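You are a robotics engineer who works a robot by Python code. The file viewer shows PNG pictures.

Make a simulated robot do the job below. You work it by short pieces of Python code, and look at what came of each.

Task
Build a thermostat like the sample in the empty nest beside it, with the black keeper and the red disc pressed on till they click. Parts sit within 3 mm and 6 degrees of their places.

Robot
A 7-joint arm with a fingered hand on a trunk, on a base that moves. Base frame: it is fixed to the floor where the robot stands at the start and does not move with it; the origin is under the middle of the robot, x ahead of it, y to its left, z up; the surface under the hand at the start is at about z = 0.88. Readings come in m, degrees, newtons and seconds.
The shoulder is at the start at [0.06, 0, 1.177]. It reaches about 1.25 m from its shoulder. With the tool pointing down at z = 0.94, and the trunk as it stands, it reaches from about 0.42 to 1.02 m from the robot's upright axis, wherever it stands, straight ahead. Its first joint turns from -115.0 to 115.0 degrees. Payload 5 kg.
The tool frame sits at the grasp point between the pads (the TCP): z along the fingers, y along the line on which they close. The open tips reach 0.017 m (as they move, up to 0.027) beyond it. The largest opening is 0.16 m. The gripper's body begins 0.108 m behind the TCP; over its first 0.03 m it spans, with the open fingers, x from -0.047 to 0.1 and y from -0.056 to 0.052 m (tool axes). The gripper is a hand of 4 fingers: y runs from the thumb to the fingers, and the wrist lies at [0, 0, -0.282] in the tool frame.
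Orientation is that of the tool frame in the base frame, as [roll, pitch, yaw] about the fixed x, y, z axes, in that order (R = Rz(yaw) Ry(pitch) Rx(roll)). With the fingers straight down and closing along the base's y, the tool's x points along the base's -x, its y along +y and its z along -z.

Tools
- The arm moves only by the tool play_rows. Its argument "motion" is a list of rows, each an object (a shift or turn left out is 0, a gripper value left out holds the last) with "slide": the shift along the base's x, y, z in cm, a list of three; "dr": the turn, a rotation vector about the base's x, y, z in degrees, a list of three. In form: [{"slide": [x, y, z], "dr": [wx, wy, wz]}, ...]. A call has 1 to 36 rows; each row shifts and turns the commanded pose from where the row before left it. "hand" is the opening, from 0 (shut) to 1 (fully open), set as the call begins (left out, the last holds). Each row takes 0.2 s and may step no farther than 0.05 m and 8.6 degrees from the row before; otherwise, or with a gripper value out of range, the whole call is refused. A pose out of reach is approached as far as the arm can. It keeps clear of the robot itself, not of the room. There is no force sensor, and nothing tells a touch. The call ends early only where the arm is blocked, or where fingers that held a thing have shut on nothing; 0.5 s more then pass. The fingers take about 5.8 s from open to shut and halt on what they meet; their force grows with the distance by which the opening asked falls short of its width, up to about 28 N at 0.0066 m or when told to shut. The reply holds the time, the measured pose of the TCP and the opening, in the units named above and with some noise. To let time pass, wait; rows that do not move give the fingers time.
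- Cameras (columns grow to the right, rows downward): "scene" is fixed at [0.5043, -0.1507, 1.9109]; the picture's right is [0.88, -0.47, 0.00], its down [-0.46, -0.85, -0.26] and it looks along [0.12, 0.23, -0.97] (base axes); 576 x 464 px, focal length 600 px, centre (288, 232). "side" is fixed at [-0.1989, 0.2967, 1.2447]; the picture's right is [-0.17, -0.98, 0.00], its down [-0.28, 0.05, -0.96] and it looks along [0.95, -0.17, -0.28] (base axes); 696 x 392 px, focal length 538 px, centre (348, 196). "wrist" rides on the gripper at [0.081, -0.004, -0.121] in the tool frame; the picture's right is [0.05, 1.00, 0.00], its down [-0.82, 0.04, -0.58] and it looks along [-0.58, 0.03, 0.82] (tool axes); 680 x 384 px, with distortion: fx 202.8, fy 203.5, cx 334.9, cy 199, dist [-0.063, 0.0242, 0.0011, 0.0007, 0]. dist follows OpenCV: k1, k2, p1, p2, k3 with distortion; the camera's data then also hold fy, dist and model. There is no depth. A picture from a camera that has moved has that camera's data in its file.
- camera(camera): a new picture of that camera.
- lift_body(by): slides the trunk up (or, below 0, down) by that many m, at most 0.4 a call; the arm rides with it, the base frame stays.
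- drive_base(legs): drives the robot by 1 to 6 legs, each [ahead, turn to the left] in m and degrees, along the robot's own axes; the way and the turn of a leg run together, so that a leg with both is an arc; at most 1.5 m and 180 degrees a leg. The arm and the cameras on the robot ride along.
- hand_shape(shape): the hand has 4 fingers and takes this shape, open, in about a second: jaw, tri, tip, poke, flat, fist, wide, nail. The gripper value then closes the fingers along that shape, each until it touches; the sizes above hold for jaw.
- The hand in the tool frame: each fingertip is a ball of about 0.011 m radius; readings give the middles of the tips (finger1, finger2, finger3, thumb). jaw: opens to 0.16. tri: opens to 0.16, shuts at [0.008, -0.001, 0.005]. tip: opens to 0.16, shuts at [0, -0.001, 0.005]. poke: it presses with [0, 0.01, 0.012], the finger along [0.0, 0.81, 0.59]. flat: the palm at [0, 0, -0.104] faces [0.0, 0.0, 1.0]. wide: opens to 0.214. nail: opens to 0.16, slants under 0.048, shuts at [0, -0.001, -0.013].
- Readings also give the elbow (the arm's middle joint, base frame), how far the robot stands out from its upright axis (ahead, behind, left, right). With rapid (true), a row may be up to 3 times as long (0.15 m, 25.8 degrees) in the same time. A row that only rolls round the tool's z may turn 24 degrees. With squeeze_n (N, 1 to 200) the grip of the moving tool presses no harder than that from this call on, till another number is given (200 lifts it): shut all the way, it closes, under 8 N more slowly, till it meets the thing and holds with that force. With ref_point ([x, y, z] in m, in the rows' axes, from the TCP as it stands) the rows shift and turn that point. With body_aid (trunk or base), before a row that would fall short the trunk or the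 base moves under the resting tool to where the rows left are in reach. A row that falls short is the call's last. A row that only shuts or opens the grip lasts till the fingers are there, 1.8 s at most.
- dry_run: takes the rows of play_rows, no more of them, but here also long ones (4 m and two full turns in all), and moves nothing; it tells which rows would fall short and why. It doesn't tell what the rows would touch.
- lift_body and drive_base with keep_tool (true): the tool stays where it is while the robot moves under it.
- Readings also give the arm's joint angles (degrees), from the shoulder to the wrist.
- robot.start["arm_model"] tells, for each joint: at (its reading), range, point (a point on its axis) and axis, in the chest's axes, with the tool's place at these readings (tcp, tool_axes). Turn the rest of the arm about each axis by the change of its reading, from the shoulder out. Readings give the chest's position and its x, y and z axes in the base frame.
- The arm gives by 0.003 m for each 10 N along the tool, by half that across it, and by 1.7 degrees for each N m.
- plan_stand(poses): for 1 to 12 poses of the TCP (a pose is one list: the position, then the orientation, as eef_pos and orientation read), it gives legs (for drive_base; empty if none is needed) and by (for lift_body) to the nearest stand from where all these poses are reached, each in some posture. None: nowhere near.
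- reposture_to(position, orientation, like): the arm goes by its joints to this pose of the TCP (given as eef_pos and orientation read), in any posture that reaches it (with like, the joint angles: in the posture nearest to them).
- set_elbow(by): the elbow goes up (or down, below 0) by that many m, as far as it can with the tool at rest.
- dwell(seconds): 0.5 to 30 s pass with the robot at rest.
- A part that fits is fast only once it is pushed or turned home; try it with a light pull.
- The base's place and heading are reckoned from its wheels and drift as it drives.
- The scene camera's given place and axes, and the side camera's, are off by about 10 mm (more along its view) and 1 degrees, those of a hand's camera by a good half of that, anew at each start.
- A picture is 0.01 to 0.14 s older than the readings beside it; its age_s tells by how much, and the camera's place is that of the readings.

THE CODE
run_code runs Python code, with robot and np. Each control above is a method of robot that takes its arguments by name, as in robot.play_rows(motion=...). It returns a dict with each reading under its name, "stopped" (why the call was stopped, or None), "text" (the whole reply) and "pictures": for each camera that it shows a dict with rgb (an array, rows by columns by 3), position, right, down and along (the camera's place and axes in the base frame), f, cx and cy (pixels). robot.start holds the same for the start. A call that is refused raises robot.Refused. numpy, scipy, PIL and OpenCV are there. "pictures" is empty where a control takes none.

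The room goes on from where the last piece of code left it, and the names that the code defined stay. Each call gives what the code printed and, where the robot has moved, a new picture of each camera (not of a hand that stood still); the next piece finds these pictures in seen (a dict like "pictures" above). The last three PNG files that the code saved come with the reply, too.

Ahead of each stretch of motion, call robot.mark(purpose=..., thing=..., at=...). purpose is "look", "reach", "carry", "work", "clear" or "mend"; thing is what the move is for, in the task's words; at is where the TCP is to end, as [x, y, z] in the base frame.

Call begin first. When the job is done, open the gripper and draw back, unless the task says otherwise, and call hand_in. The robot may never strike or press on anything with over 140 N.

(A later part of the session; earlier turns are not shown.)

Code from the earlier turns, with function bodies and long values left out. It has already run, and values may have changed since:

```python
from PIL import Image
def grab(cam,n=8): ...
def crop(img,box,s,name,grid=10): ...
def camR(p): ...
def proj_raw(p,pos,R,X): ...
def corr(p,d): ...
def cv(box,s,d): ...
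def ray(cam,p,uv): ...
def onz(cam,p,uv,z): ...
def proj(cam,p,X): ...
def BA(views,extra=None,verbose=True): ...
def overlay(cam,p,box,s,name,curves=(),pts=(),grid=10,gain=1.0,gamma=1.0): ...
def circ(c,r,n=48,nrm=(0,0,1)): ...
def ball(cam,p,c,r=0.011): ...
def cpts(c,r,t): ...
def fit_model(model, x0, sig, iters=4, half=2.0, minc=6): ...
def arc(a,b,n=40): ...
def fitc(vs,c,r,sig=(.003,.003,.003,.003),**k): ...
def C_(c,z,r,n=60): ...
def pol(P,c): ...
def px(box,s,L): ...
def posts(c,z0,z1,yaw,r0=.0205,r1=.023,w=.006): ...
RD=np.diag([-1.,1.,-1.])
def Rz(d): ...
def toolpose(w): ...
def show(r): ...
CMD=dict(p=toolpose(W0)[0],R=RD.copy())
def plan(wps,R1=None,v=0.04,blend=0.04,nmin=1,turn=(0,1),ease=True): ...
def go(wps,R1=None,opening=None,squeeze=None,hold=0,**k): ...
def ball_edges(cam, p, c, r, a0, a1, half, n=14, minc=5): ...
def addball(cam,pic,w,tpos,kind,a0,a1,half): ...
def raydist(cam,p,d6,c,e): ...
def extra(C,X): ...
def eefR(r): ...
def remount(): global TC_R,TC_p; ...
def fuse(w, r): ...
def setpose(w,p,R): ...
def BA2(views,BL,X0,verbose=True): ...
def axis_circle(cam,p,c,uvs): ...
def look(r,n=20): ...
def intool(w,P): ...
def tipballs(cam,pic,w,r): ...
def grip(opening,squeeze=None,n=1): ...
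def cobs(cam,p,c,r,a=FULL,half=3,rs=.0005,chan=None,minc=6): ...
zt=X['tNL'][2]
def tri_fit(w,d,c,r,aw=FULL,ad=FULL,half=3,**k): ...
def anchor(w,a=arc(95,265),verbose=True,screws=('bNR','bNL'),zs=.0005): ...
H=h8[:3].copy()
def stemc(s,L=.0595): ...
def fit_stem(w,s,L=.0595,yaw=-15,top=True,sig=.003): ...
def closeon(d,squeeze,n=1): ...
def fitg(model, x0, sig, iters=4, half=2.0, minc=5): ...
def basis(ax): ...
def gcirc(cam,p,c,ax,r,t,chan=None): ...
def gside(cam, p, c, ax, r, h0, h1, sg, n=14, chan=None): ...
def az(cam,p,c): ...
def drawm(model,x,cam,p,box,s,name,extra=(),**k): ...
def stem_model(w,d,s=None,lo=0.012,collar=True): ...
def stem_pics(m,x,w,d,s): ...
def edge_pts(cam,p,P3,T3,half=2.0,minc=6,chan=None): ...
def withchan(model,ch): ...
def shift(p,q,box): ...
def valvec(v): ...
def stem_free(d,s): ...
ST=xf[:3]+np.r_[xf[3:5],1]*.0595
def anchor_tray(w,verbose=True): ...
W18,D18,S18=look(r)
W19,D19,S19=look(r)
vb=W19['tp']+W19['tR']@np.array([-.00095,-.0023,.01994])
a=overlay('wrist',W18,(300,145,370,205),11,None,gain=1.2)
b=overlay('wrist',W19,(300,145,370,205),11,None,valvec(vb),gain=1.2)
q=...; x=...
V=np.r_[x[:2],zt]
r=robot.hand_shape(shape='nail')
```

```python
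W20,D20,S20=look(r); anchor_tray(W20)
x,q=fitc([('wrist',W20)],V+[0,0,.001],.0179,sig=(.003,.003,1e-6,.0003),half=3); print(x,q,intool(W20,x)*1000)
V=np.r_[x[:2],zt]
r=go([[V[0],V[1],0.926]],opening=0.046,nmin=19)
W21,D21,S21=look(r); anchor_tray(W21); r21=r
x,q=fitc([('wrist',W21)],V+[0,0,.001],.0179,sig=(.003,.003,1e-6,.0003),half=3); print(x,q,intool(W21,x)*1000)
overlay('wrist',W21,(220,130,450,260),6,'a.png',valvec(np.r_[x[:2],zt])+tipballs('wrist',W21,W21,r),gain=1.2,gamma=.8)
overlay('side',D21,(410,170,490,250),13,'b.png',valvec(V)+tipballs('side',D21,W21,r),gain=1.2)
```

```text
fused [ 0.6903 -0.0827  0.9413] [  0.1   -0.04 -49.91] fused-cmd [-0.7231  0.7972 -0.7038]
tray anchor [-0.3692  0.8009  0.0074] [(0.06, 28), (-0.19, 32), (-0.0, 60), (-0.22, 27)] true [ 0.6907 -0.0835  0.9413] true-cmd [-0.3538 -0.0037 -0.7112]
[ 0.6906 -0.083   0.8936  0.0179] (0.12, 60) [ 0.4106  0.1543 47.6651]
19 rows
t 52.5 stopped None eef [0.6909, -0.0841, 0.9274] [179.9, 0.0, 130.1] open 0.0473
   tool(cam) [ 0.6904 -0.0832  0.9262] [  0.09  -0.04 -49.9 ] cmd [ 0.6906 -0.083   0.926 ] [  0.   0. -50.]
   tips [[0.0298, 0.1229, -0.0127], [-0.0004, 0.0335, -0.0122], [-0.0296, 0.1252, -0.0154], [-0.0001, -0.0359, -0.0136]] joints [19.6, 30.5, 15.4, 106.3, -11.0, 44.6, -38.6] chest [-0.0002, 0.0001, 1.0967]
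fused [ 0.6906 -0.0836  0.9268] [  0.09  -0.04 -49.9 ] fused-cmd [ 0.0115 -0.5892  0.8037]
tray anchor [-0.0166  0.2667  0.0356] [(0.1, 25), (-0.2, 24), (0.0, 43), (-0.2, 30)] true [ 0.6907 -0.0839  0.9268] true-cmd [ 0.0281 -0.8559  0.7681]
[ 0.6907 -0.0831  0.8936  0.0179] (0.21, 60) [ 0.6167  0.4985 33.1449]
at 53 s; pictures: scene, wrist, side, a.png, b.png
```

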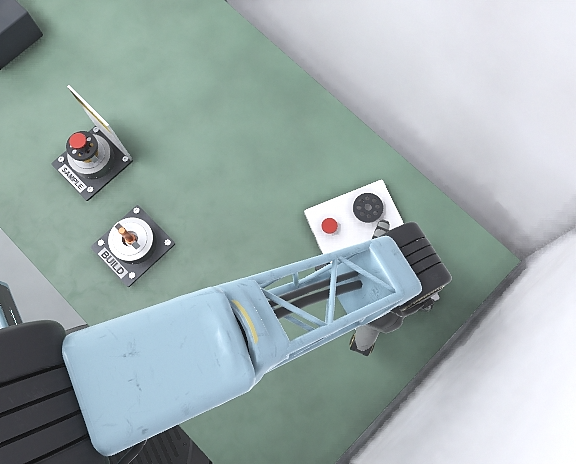

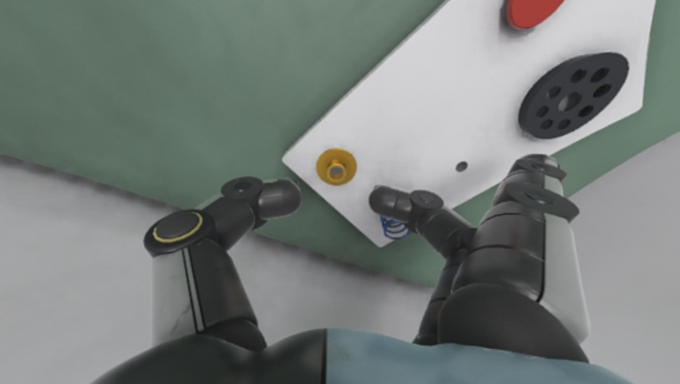

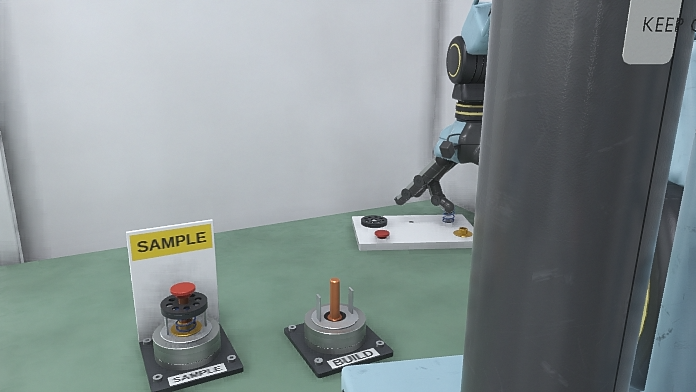

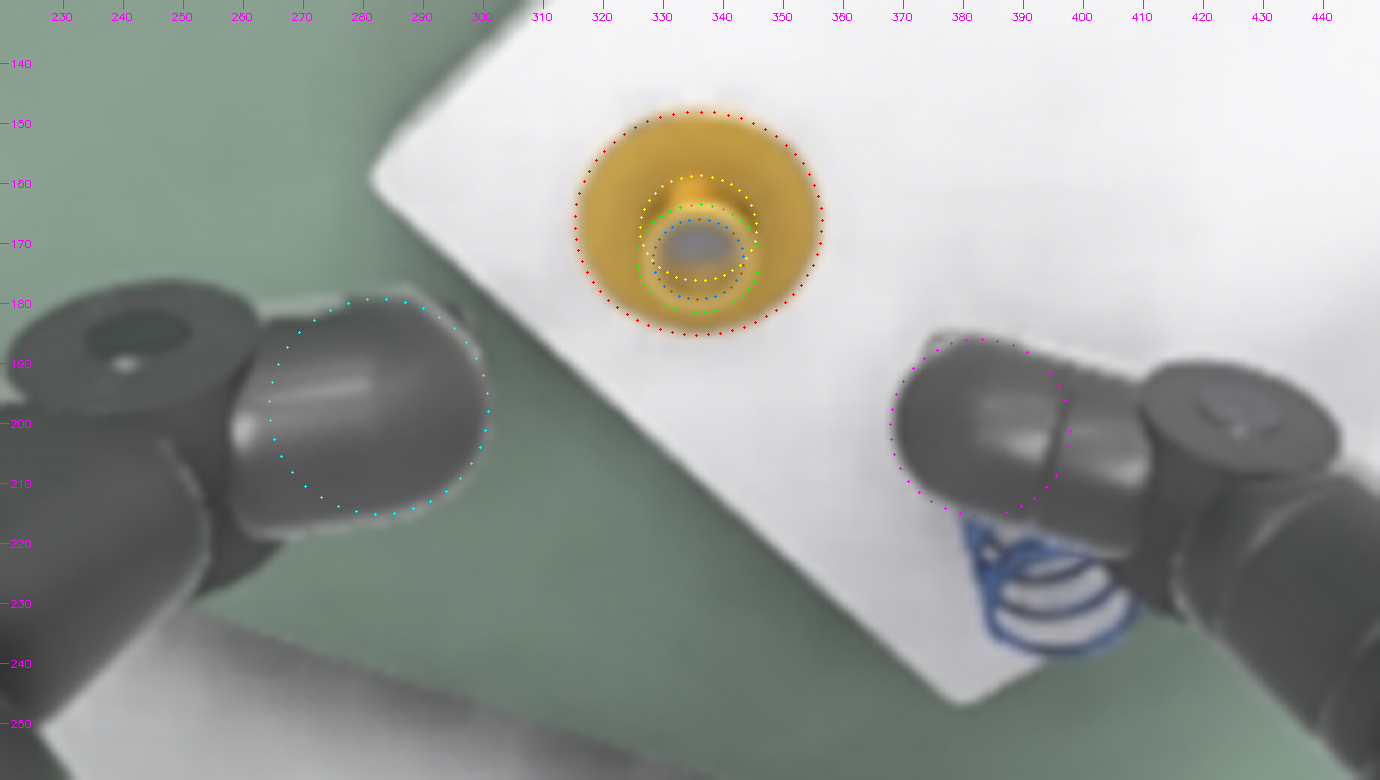

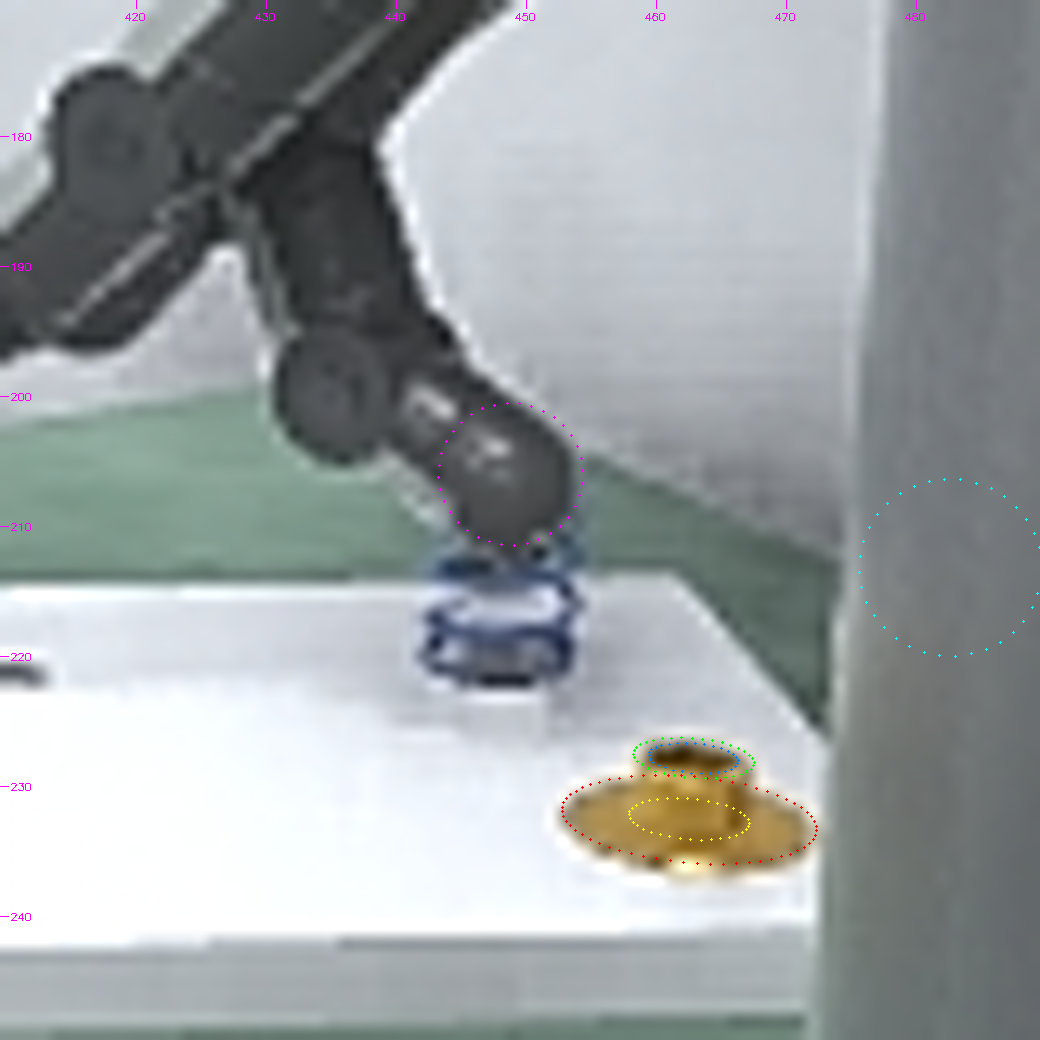

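```python
r=go([[V[0],V[1]+.0003,zt+.0022]],Rz(-32)@RD,opening=0.038,v=0.008,hold=1)
W22,D22,S22=look(r); anchor_tray(W22)
x,q=fitc([('wrist',W22,arc(148-60,148+60)),('wrist',W22,arc(-32-40,-32+40))],V+[0,0,.001],.0179,sig=(.003,.003,1e-6,.0003),half=3); print(x,q,intool(W22,x)*1000)
overlay('wrist',W22,(250,150,420,240),8,'a.png',valvec(np.r_[x[:2],zt])+tipballs('wrist',W22,W22,r),gain=1.2,gamma=.8)
overlay('side',D22,(420,195,485,250),16,'b.png',valvec(V)+tipballs('side',D22,W22,r),gain=1.2)
```

```text
8 rows
t 54.3 stopped None eef [0.6913, -0.0827, 0.8972] [-179.9, -0.2, 148.0] open 0.0371
   tool(cam) [ 0.6916 -0.0826  0.8948] [ -0.03   0.21 -31.94] cmd [ 0.6906 -0.0827  0.8948] [  0.   0. -32.]
   tips [[0.0298, 0.1229, -0.0127], [0.0008, 0.029, -0.0111], [-0.0297, 0.1246, -0.0145], [0.0002, -0.0323, -0.0144]] joints [22.0, 33.4, 18.8, 106.9, -15.3, 42.4, -52.7] chest [-0.0002, 0.0, 1.0967]
fused [ 0.6915 -0.0826  0.896 ] [ -0.04   0.21 -31.97] fused-cmd [0.8311 0.0903 1.1915]
tray anchor [ 0.7664 -0.2426  0.5472] [(0.0, 22), (0.1, 7), (0.0, 7), (-0.0, 48)] true [ 0.6907 -0.0824  0.8955] true-cmd [0.0647 0.3329 0.6443]
[ 0.6907 -0.0832  0.8936  0.0181] (0.27, 74) [-0.4925 -0.6774  1.8437]
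at 54 s; pictures: scene, wrist, side, a.png, b.png
```

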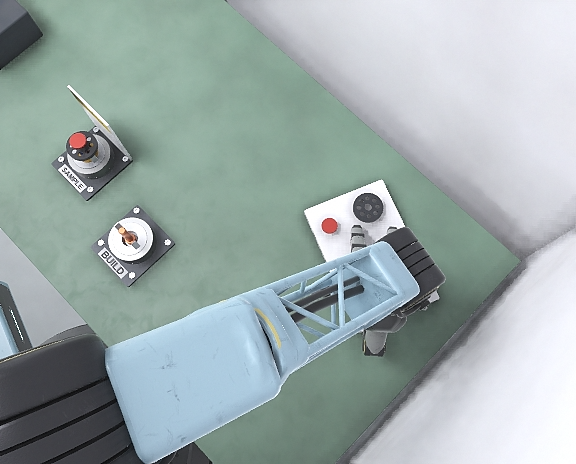

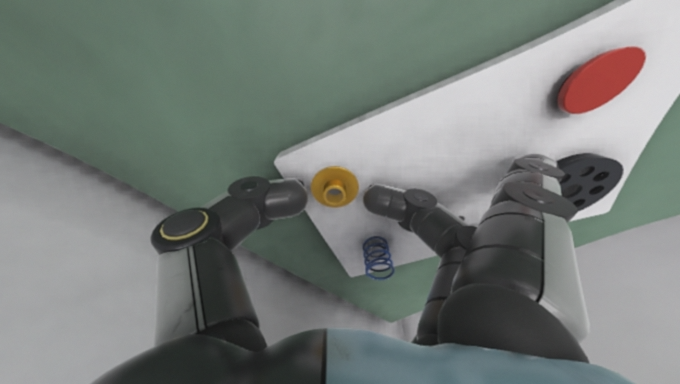

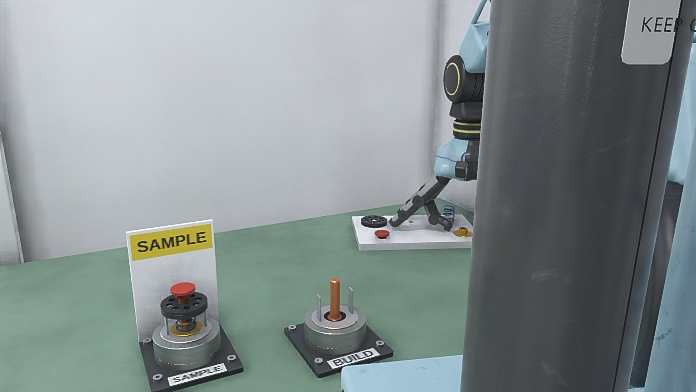

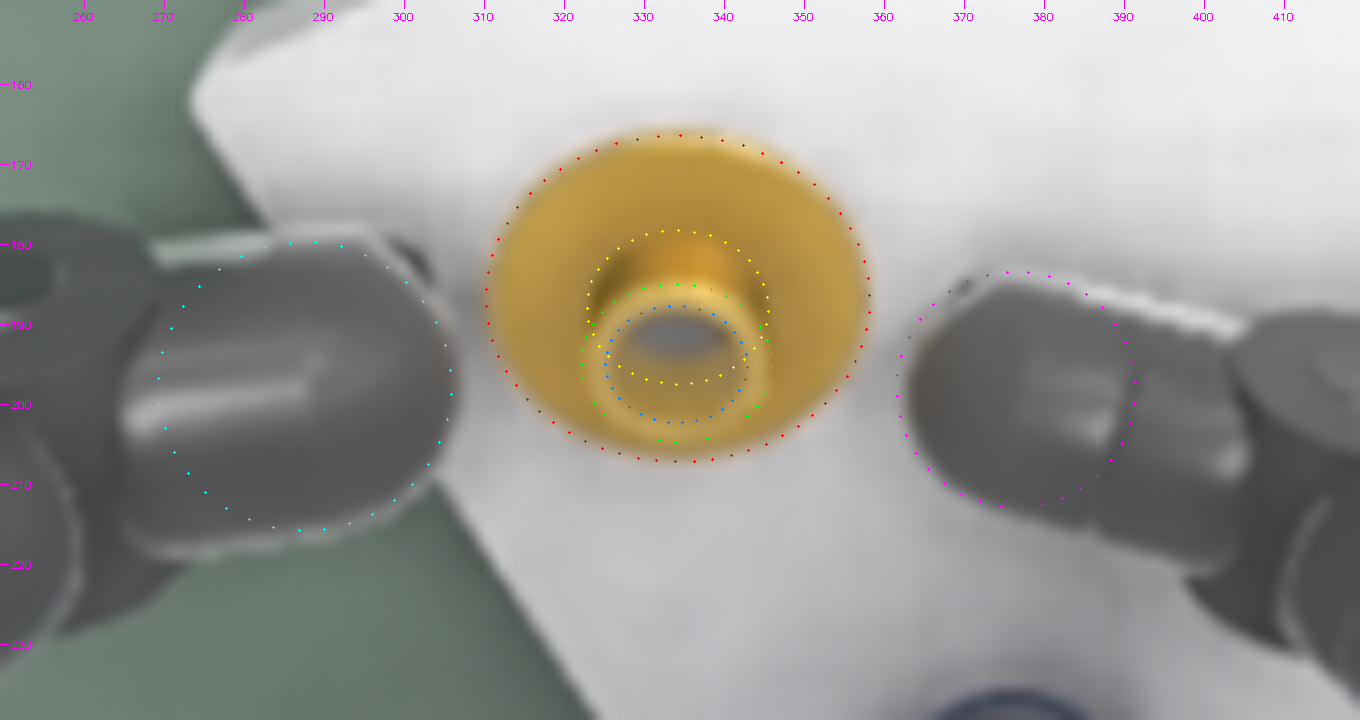

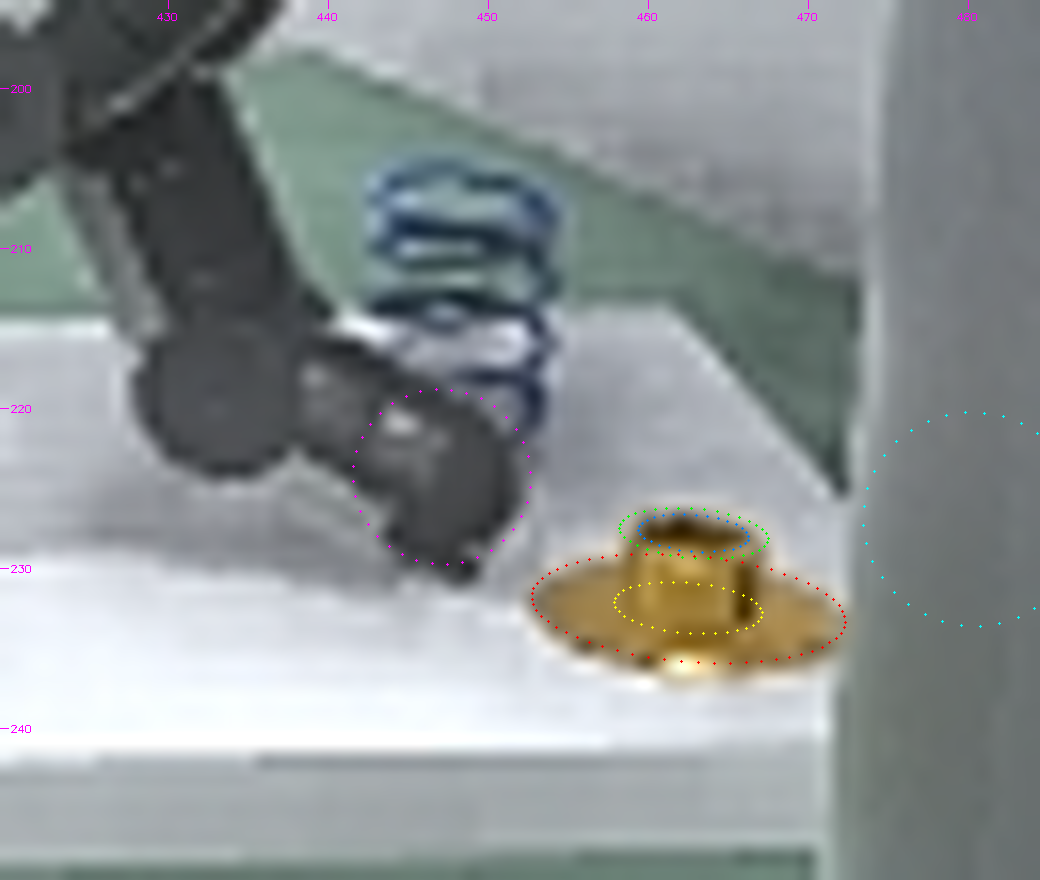

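```python
r=go([CMD['p']+[0,-.0002,-.0040]],v=0.002,hold=1)
W23,D23,S23=look(r); anchor_tray(W23)
x,q=fitc([('wrist',W23,arc(148-60,148+60)),('wrist',W23,arc(-32-40,-32+40))],V+[0,0,.001],.0179,sig=(.003,.003,1e-6,.0003),half=3); print(x,q,intool(W23,x)*1000)
print('thumb',shift(W22,W23,(270,185,309,220)),'finger',shift(W22,W23,(361,186,400,215)))
overlay('wrist',W23,(250,150,420,240),8,'a.png',valvec(np.r_[x[:2],zt])+tipballs('wrist',W23,W23,r),gain=1.2,gamma=.8)
overlay('side',D23,(420,195,485,250),16,'b.png',valvec(V)+tipballs('side',D23,W23,r),gain=1.2)
```

```text
5 rows
t 55.4 stopped None eef [0.6908, -0.0847, 0.8913] [-179.9, -0.1, 148.0] open 0.0381
   tool(cam) [ 0.6908 -0.0818  0.8915] [  0.09   0.19 -32.05] cmd [ 0.6906 -0.0829  0.8908] [  0.   0. -32.]
   tips [[0.0298, 0.1229, -0.0127], [0.0, 0.0287, -0.0116], [-0.0297, 0.1246, -0.0145], [0.0002, -0.0323, -0.0144]] joints [22.0, 33.7, 18.7, 107.0, -15.4, 41.9, -52.6] chest [-0.0004, 0.0001, 1.0967]
fused [ 0.6908 -0.0833  0.8914] [  0.01   0.16 -32.03] fused-cmd [ 0.1434 -0.3174  0.5849]
tray anchor [0.3684 0.3866 0.2751] [(-0.01, 14), (-0.01, 8), (0.0, 48)] true [ 0.6904 -0.0836  0.8911] true-cmd [-0.225  -0.704   0.3097]
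[ 0.6908 -0.0833  0.8936  0.0181] (0.36, 74) [-0.1182  0.518  -2.4909]
thumb [-0.21  0.21] finger [-0.41  0.59]
at 55 s; pictures: scene, wrist, side, a.png, b.png
```

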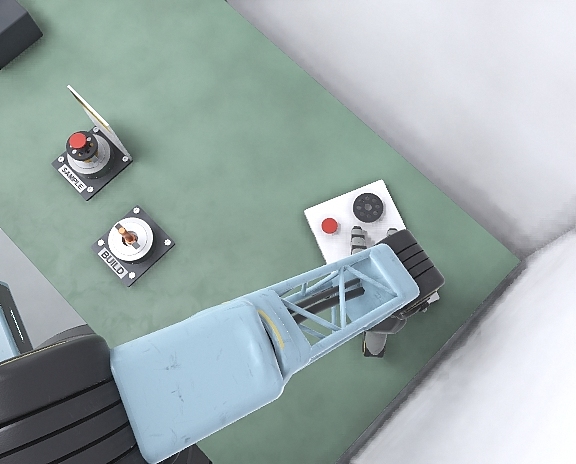

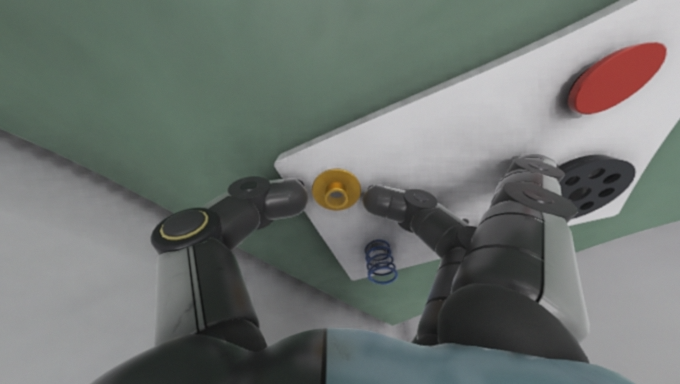

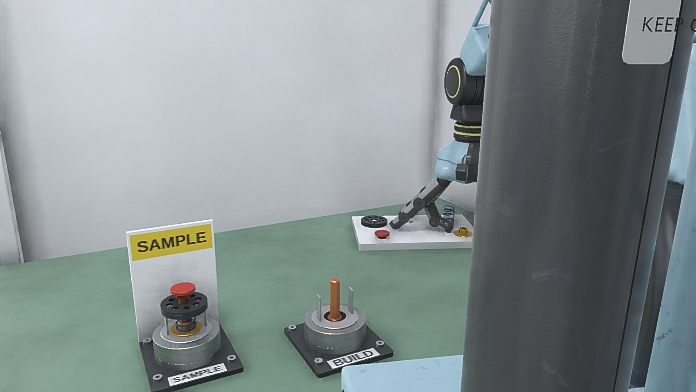

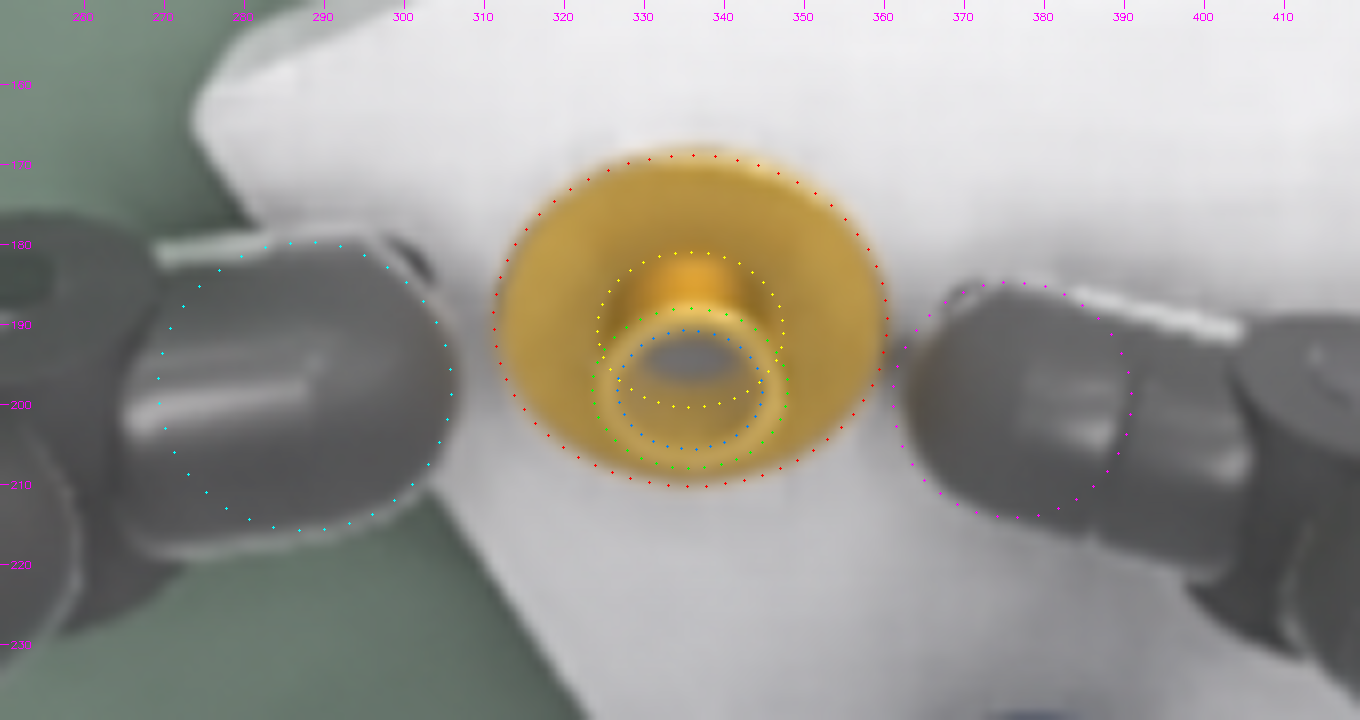

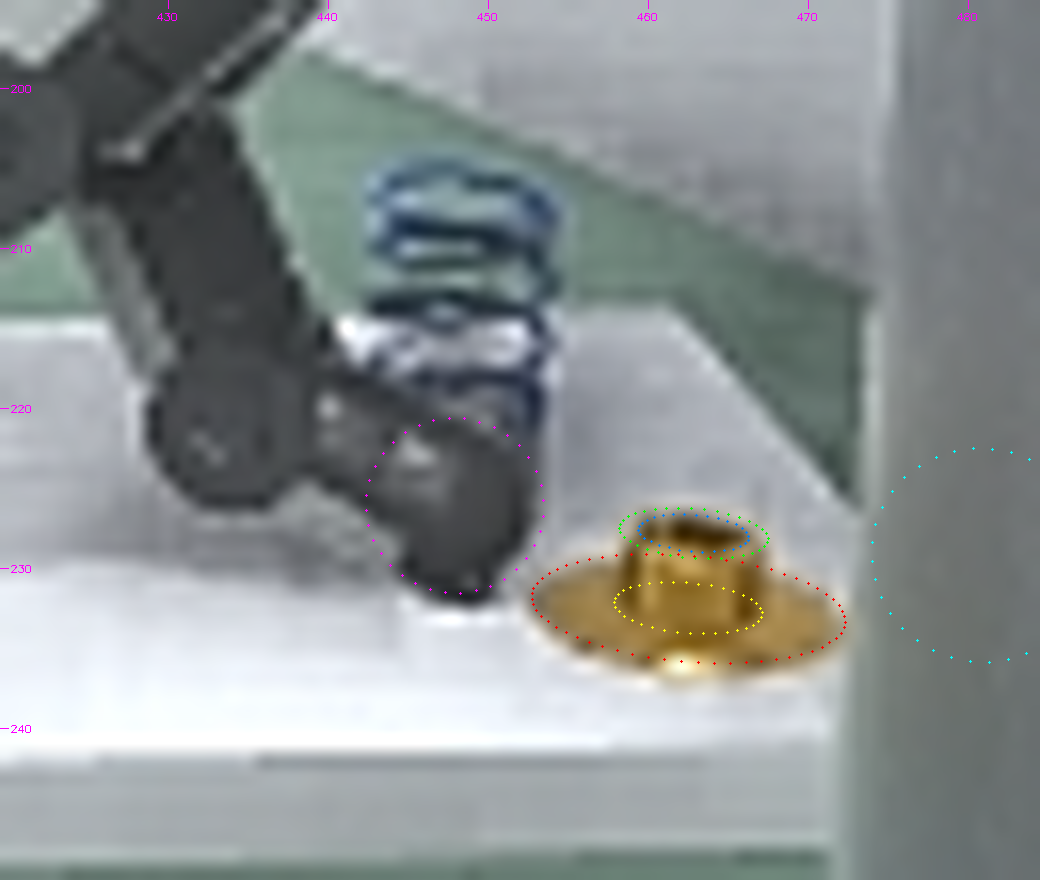

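```python
r=grip(0,5)
W24,D24,S24=look(r); anchor_tray(W24)
x,q=fitc([('wrist',W24,arc(148-50,148+50)),('wrist',W24,arc(-32-25,-32+25))],V+[0,0,.001],.0179,sig=(.003,.003,1e-6,.0003),half=3); print(x,q,intool(W24,x)*1000)
overlay('wrist',W24,(270,150,400,240),10,'a.png',valvec(np.r_[x[:2],zt])+tipballs('wrist',W24,W24,r),gain=1.2,gamma=.8)
overlay('side',D24,(420,195,485,250),16,'b.png',valvec(V)+tipballs('side',D24,W24,r),gain=1.2)
```

```text
t 56.7 stopped None eef [0.6905, -0.0826, 0.8926] [179.6, -0.1, 148.0] open 0.0268
   tool(cam) [ 0.691  -0.0825  0.891 ] [  0.5    0.05 -32.14] cmd [ 0.6906 -0.0829  0.8908] [  0.   0. -32.]
   tips [[0.0295, 0.1167, -0.0087], [0.0005, 0.0227, -0.0125], [-0.0302, 0.117, -0.0091], [0.0011, -0.0279, -0.0141]] joints [22.3, 33.7, 19.0, 107.0, -15.0, 41.7, -52.9] chest [-0.0005, 0.0002, 1.0968]
fused [ 0.6908 -0.0825  0.8918] [  0.46   0.02 -32.07] fused-cmd [0.1192 0.4051 0.9628]
tray anchor [-0.5317 -0.346   0.999 ] [(0.1, 17), (-0.01, 12), (-0.01, 48)] true [ 0.6913 -0.0822  0.8908] true-cmd [ 0.6509  0.7511 -0.0362]
[ 0.6906 -0.0833  0.8936  0.0181] (0.15, 59) [-0.0221 -1.3322 -2.8464]
at 57 s; pictures: scene, wrist, side, a.png, b.png
```

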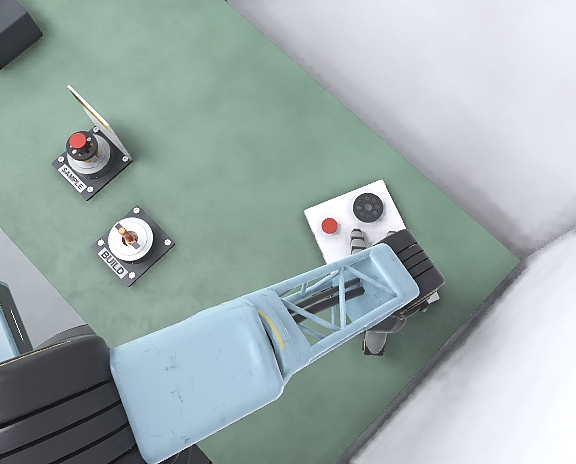

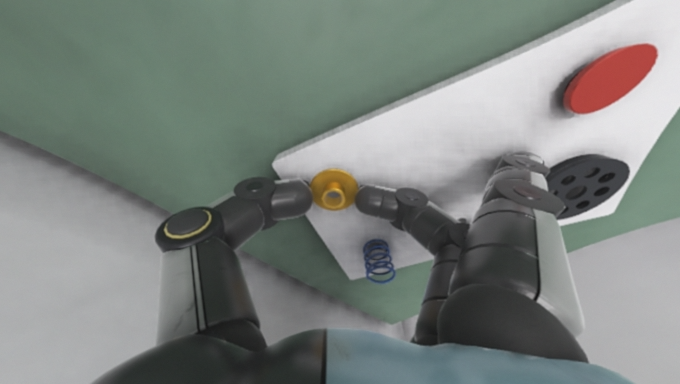

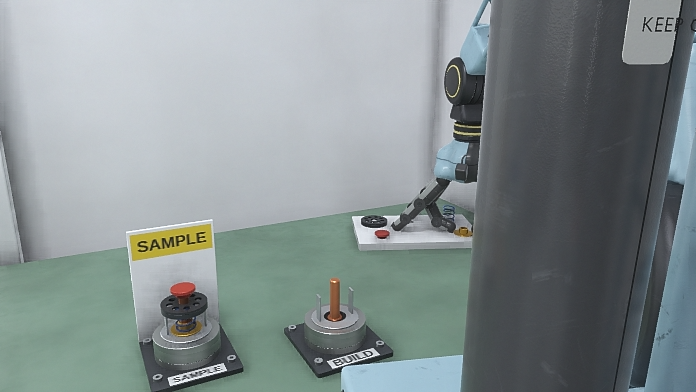

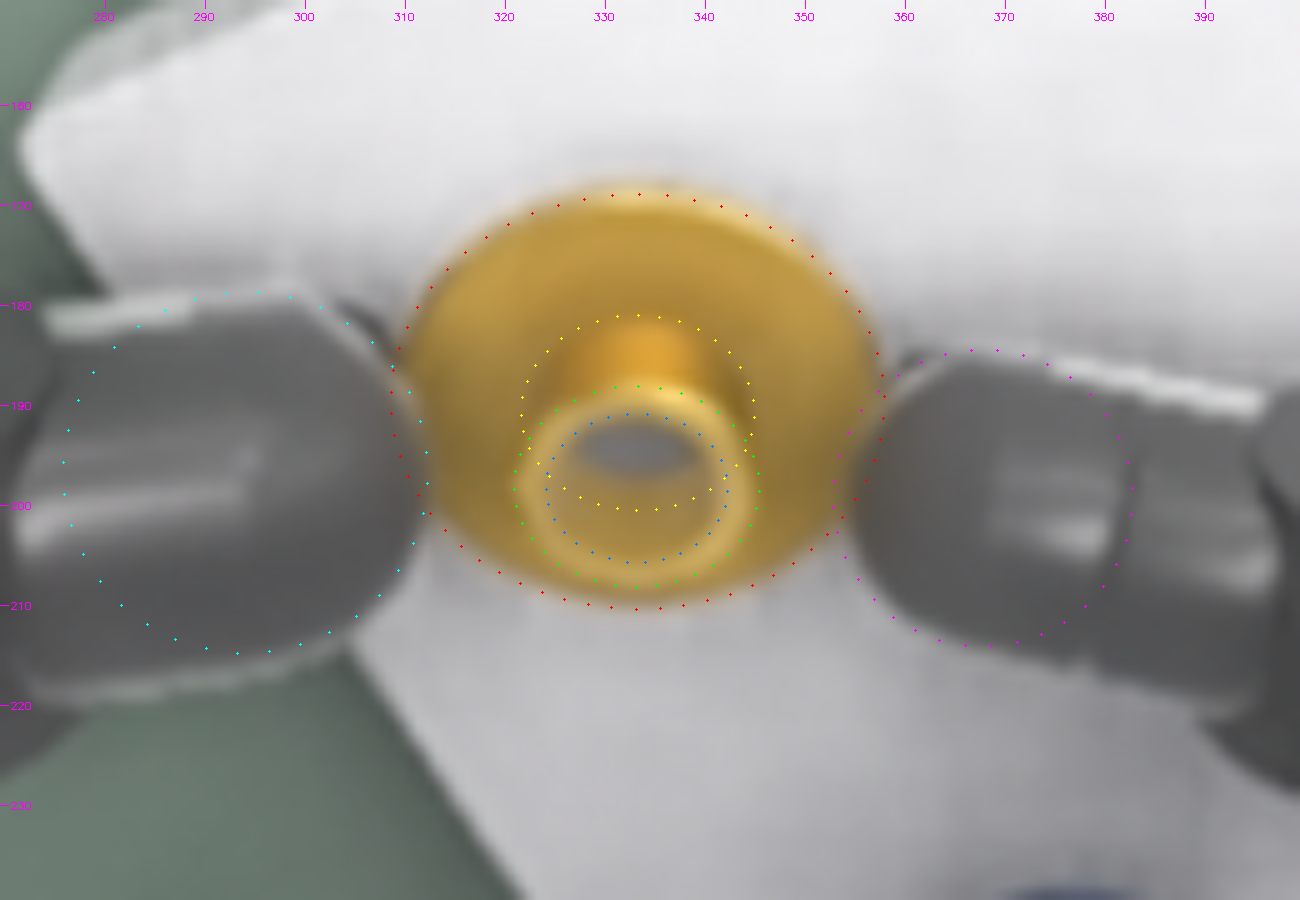

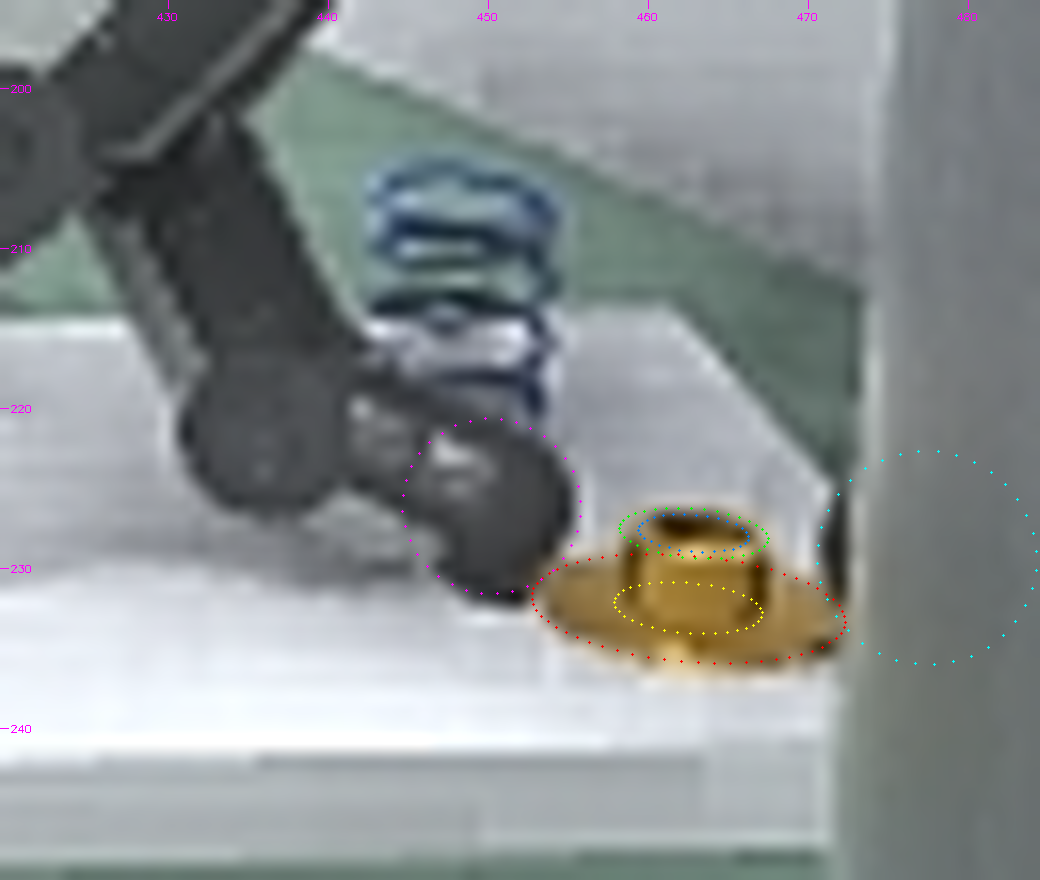

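```python
robot.mark(purpose='carry',thing='brass valve of the thermostat',at=[H[0],H[1],H[2]])
r=go([CMD['p']+[0,0,.016]],v=0.0081,ease=False)
W25,D25,S25=look(r); anchor_tray(W25)
vt=np.array([0,-.0013,-.0010])
vb=W25['tp']+W25['tR']@vt
print(shift(W24,W25,(322,164,346,176)),shift(W24,W25,(320,186,346,214)))
overlay('wrist',W25,(270,150,400,240),10,'a.png',valvec(vb),gain=1.2,gamma=.8)
overlay('side',D25,(420,195,485,250),16,'b.png',valvec(vb),gain=1.2)
```

```text
2 rows
t 57.5 stopped None eef [0.6909, -0.0842, 0.9073] [180.0, 0.0, 147.9] open 0.0264
   tool(cam) [ 0.6895 -0.0839  0.9059] [ -0.01   0.13 -32.13] cmd [ 0.6906 -0.0829  0.9068] [  0.   0. -32.]
   tips [[0.0301, 0.11, -0.0034], [0.0004, 0.0226, -0.0106], [-0.0302, 0.1029, 0.0011], [0.0011, -0.0279, -0.0141]] joints [22.4, 32.5, 19.2, 106.7, -14.8, 43.3, -53.1] chest [-0.0004, 0.0002, 1.0967]
fused [ 0.6902 -0.0841  0.9066] [ -0.01   0.06 -32.12] fused-cmd [-0.4526 -1.1371 -0.2075]
tray anchor [ 0.0019 -0.3571  0.2295] [(0.08, 33), (-0.0, 9), (-0.05, 6), (-0.0, 49)] true [ 0.6902 -0.0837  0.9064] true-cmd [-0.4545 -0.7801 -0.437 ]
[ 0.42 -0.32] [ 0.77 -0.58]
at 58 s; pictures: scene, wrist, side, a.png, b.png
```

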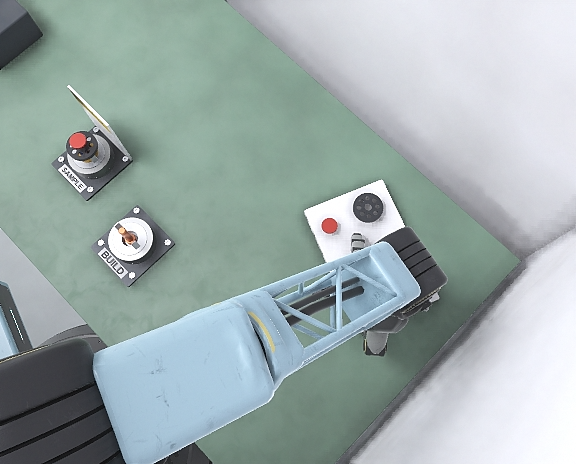

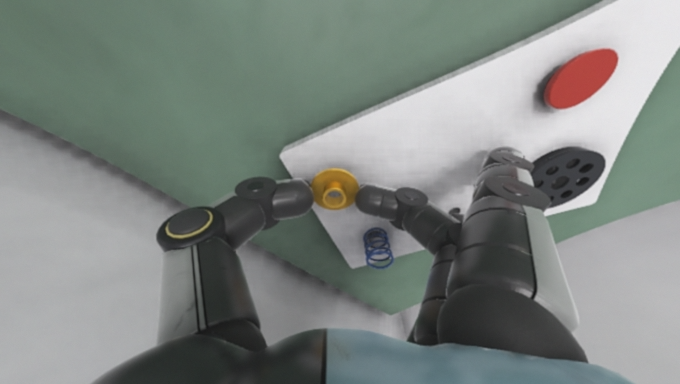

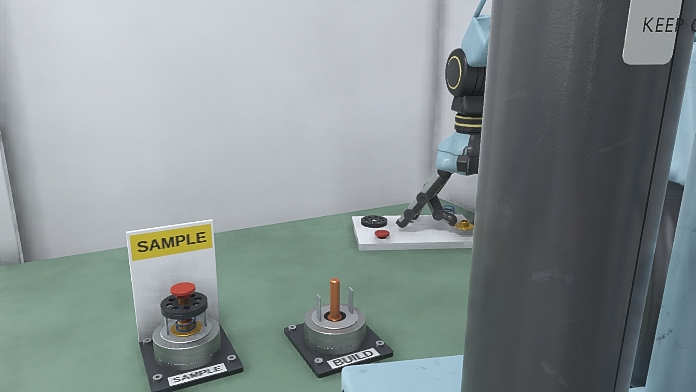

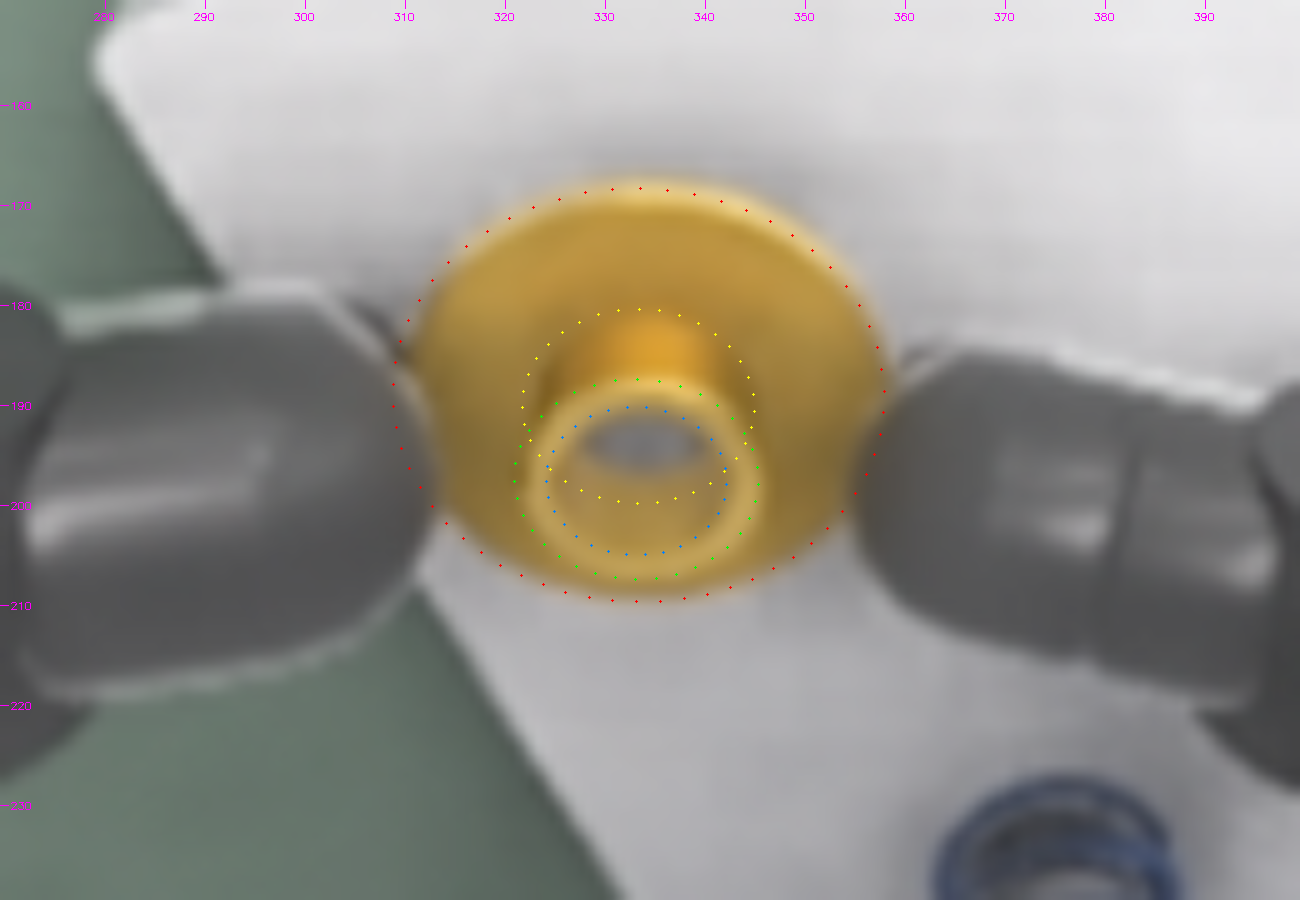

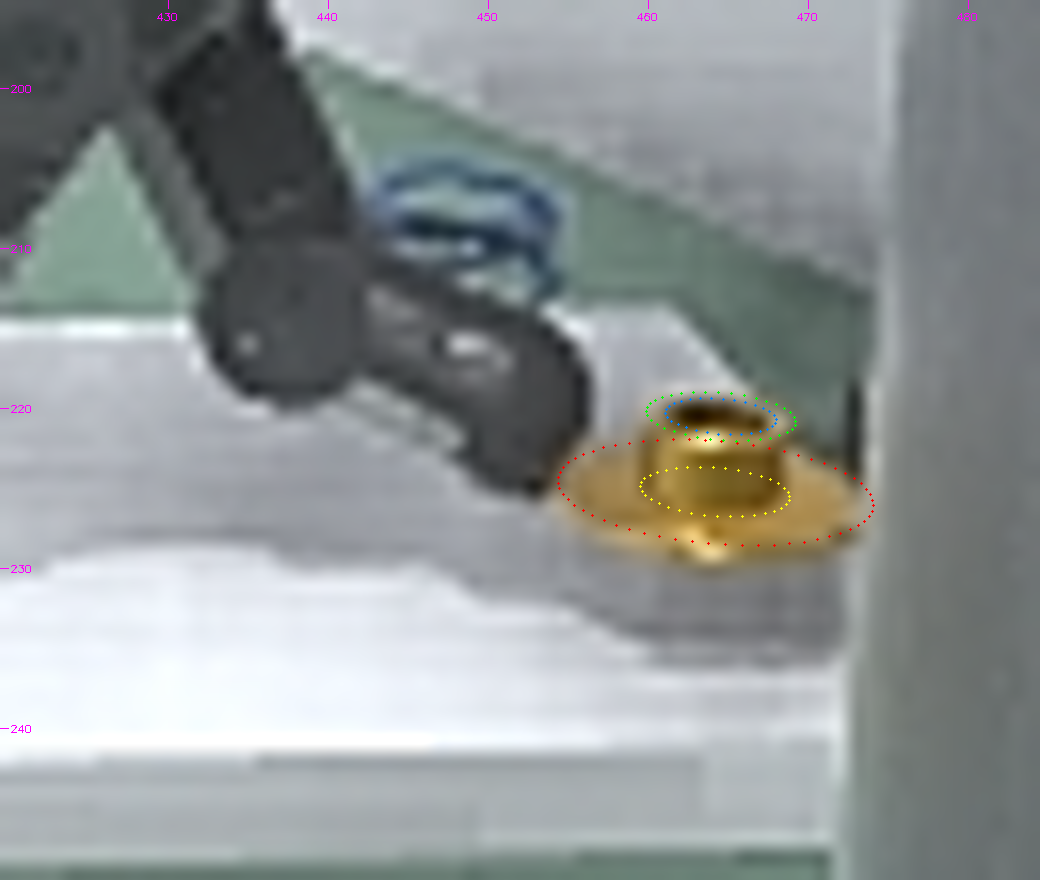

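```python
c=CMD['p']; R1=Rz(-50)@RD
t=ST[:2]-(R1@np.array([0,-.001,0]))[:2]
r=go([[c[0],c[1],0.985],[t[0],t[1],1.0],[t[0],t[1],0.9725]],R1,blend=[0.04,0.014],v=0.026,hold=1,turn=(0.15,0.85))
W26,D26,S26=look(r); anchor(W26,arc(50,210),screws=('bNR','bNL','bFL'))
BR=(.5,.5,-1)
def valve_model(w,d,s=None,dside=(-85,25)):
    def model(x):
        b=x[:3]; ax=np.r_[x[3:5],1]; ax/=np.linalg.norm(ax); aw=az('wrist',w,b); ad=az('side',d,b)
        return [gcirc('wrist',w,b+ax*.0008,ax,.0181,arc(aw-70,aw+70,30),BR),gcirc('wrist',w,b+ax*.0014,ax,.0181,arc(aw+145,aw+215,16),BR),
                gcirc('wrist',w,b+ax*.0108,ax,.0064,arc(aw-40,aw+40,10),BR),
                gcirc('side',d,b+ax*.0005,ax,.018,arc(ad+dside[0],ad+dside[1],20),BR)]
    return model
vb=W26['tp']+W26['tR']@np.array([0,-.001,-.001])
def vcur(x):
    ax=np.r_[x[3:5],1]; return [circ(x[:3]+ax*.001,.018,48,ax),circ(x[:3]+ax*.0108,.0086,30,ax),circ(x[:3]+ax*.0108,.0064,24,ax),circ(x[:3],.0064,24,ax),C_(ST,ST[2],.0058,30)]
x0=np.r_[vb,0,0]
overlay('wrist',W26,(290,140,380,225),11,'a.png',vcur(x0),gain=1.2)
overlay('side',D26,(305,245,370,305),15,'b.png',vcur(x0),gain=1.2)
overlay('scene',S26,(100,205,160,265),14,'c.png',vcur(x0))
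```

```text
24 rows
t 62.5 stopped None eef [0.3846, 0.2077, 0.9726] [180.0, 0.0, 130.0] open 0.0263
   tool(cam) [0.3832 0.2077 0.9709] [  0.09  -0.03 -50.01] cmd [0.3852 0.2074 0.9725] [  0.   0. -50.]
   tips [[0.0301, 0.11, -0.0034], [0.0004, 0.0226, -0.0106], [-0.03, 0.1017, 0.0017], [0.0011, -0.0279, -0.0141]] joints [-0.6, 3.7, 32.9, 139.4, -3.3, 37.6, -4.0] chest [-0.0002, 0.0003, 1.0967]
fused [0.3839 0.2077 0.9717] [  0.05  -0.01 -50.01] fused-cmd [-1.3136  0.2688 -0.758 ]
anchor [-0.0825 -0.2751  0.0731] (0.19, 111) true-cmd [-1.2311  0.5439 -0.8311]
at 62 s; pictures: scene, wrist, side, a.png, b.png, c.png
```

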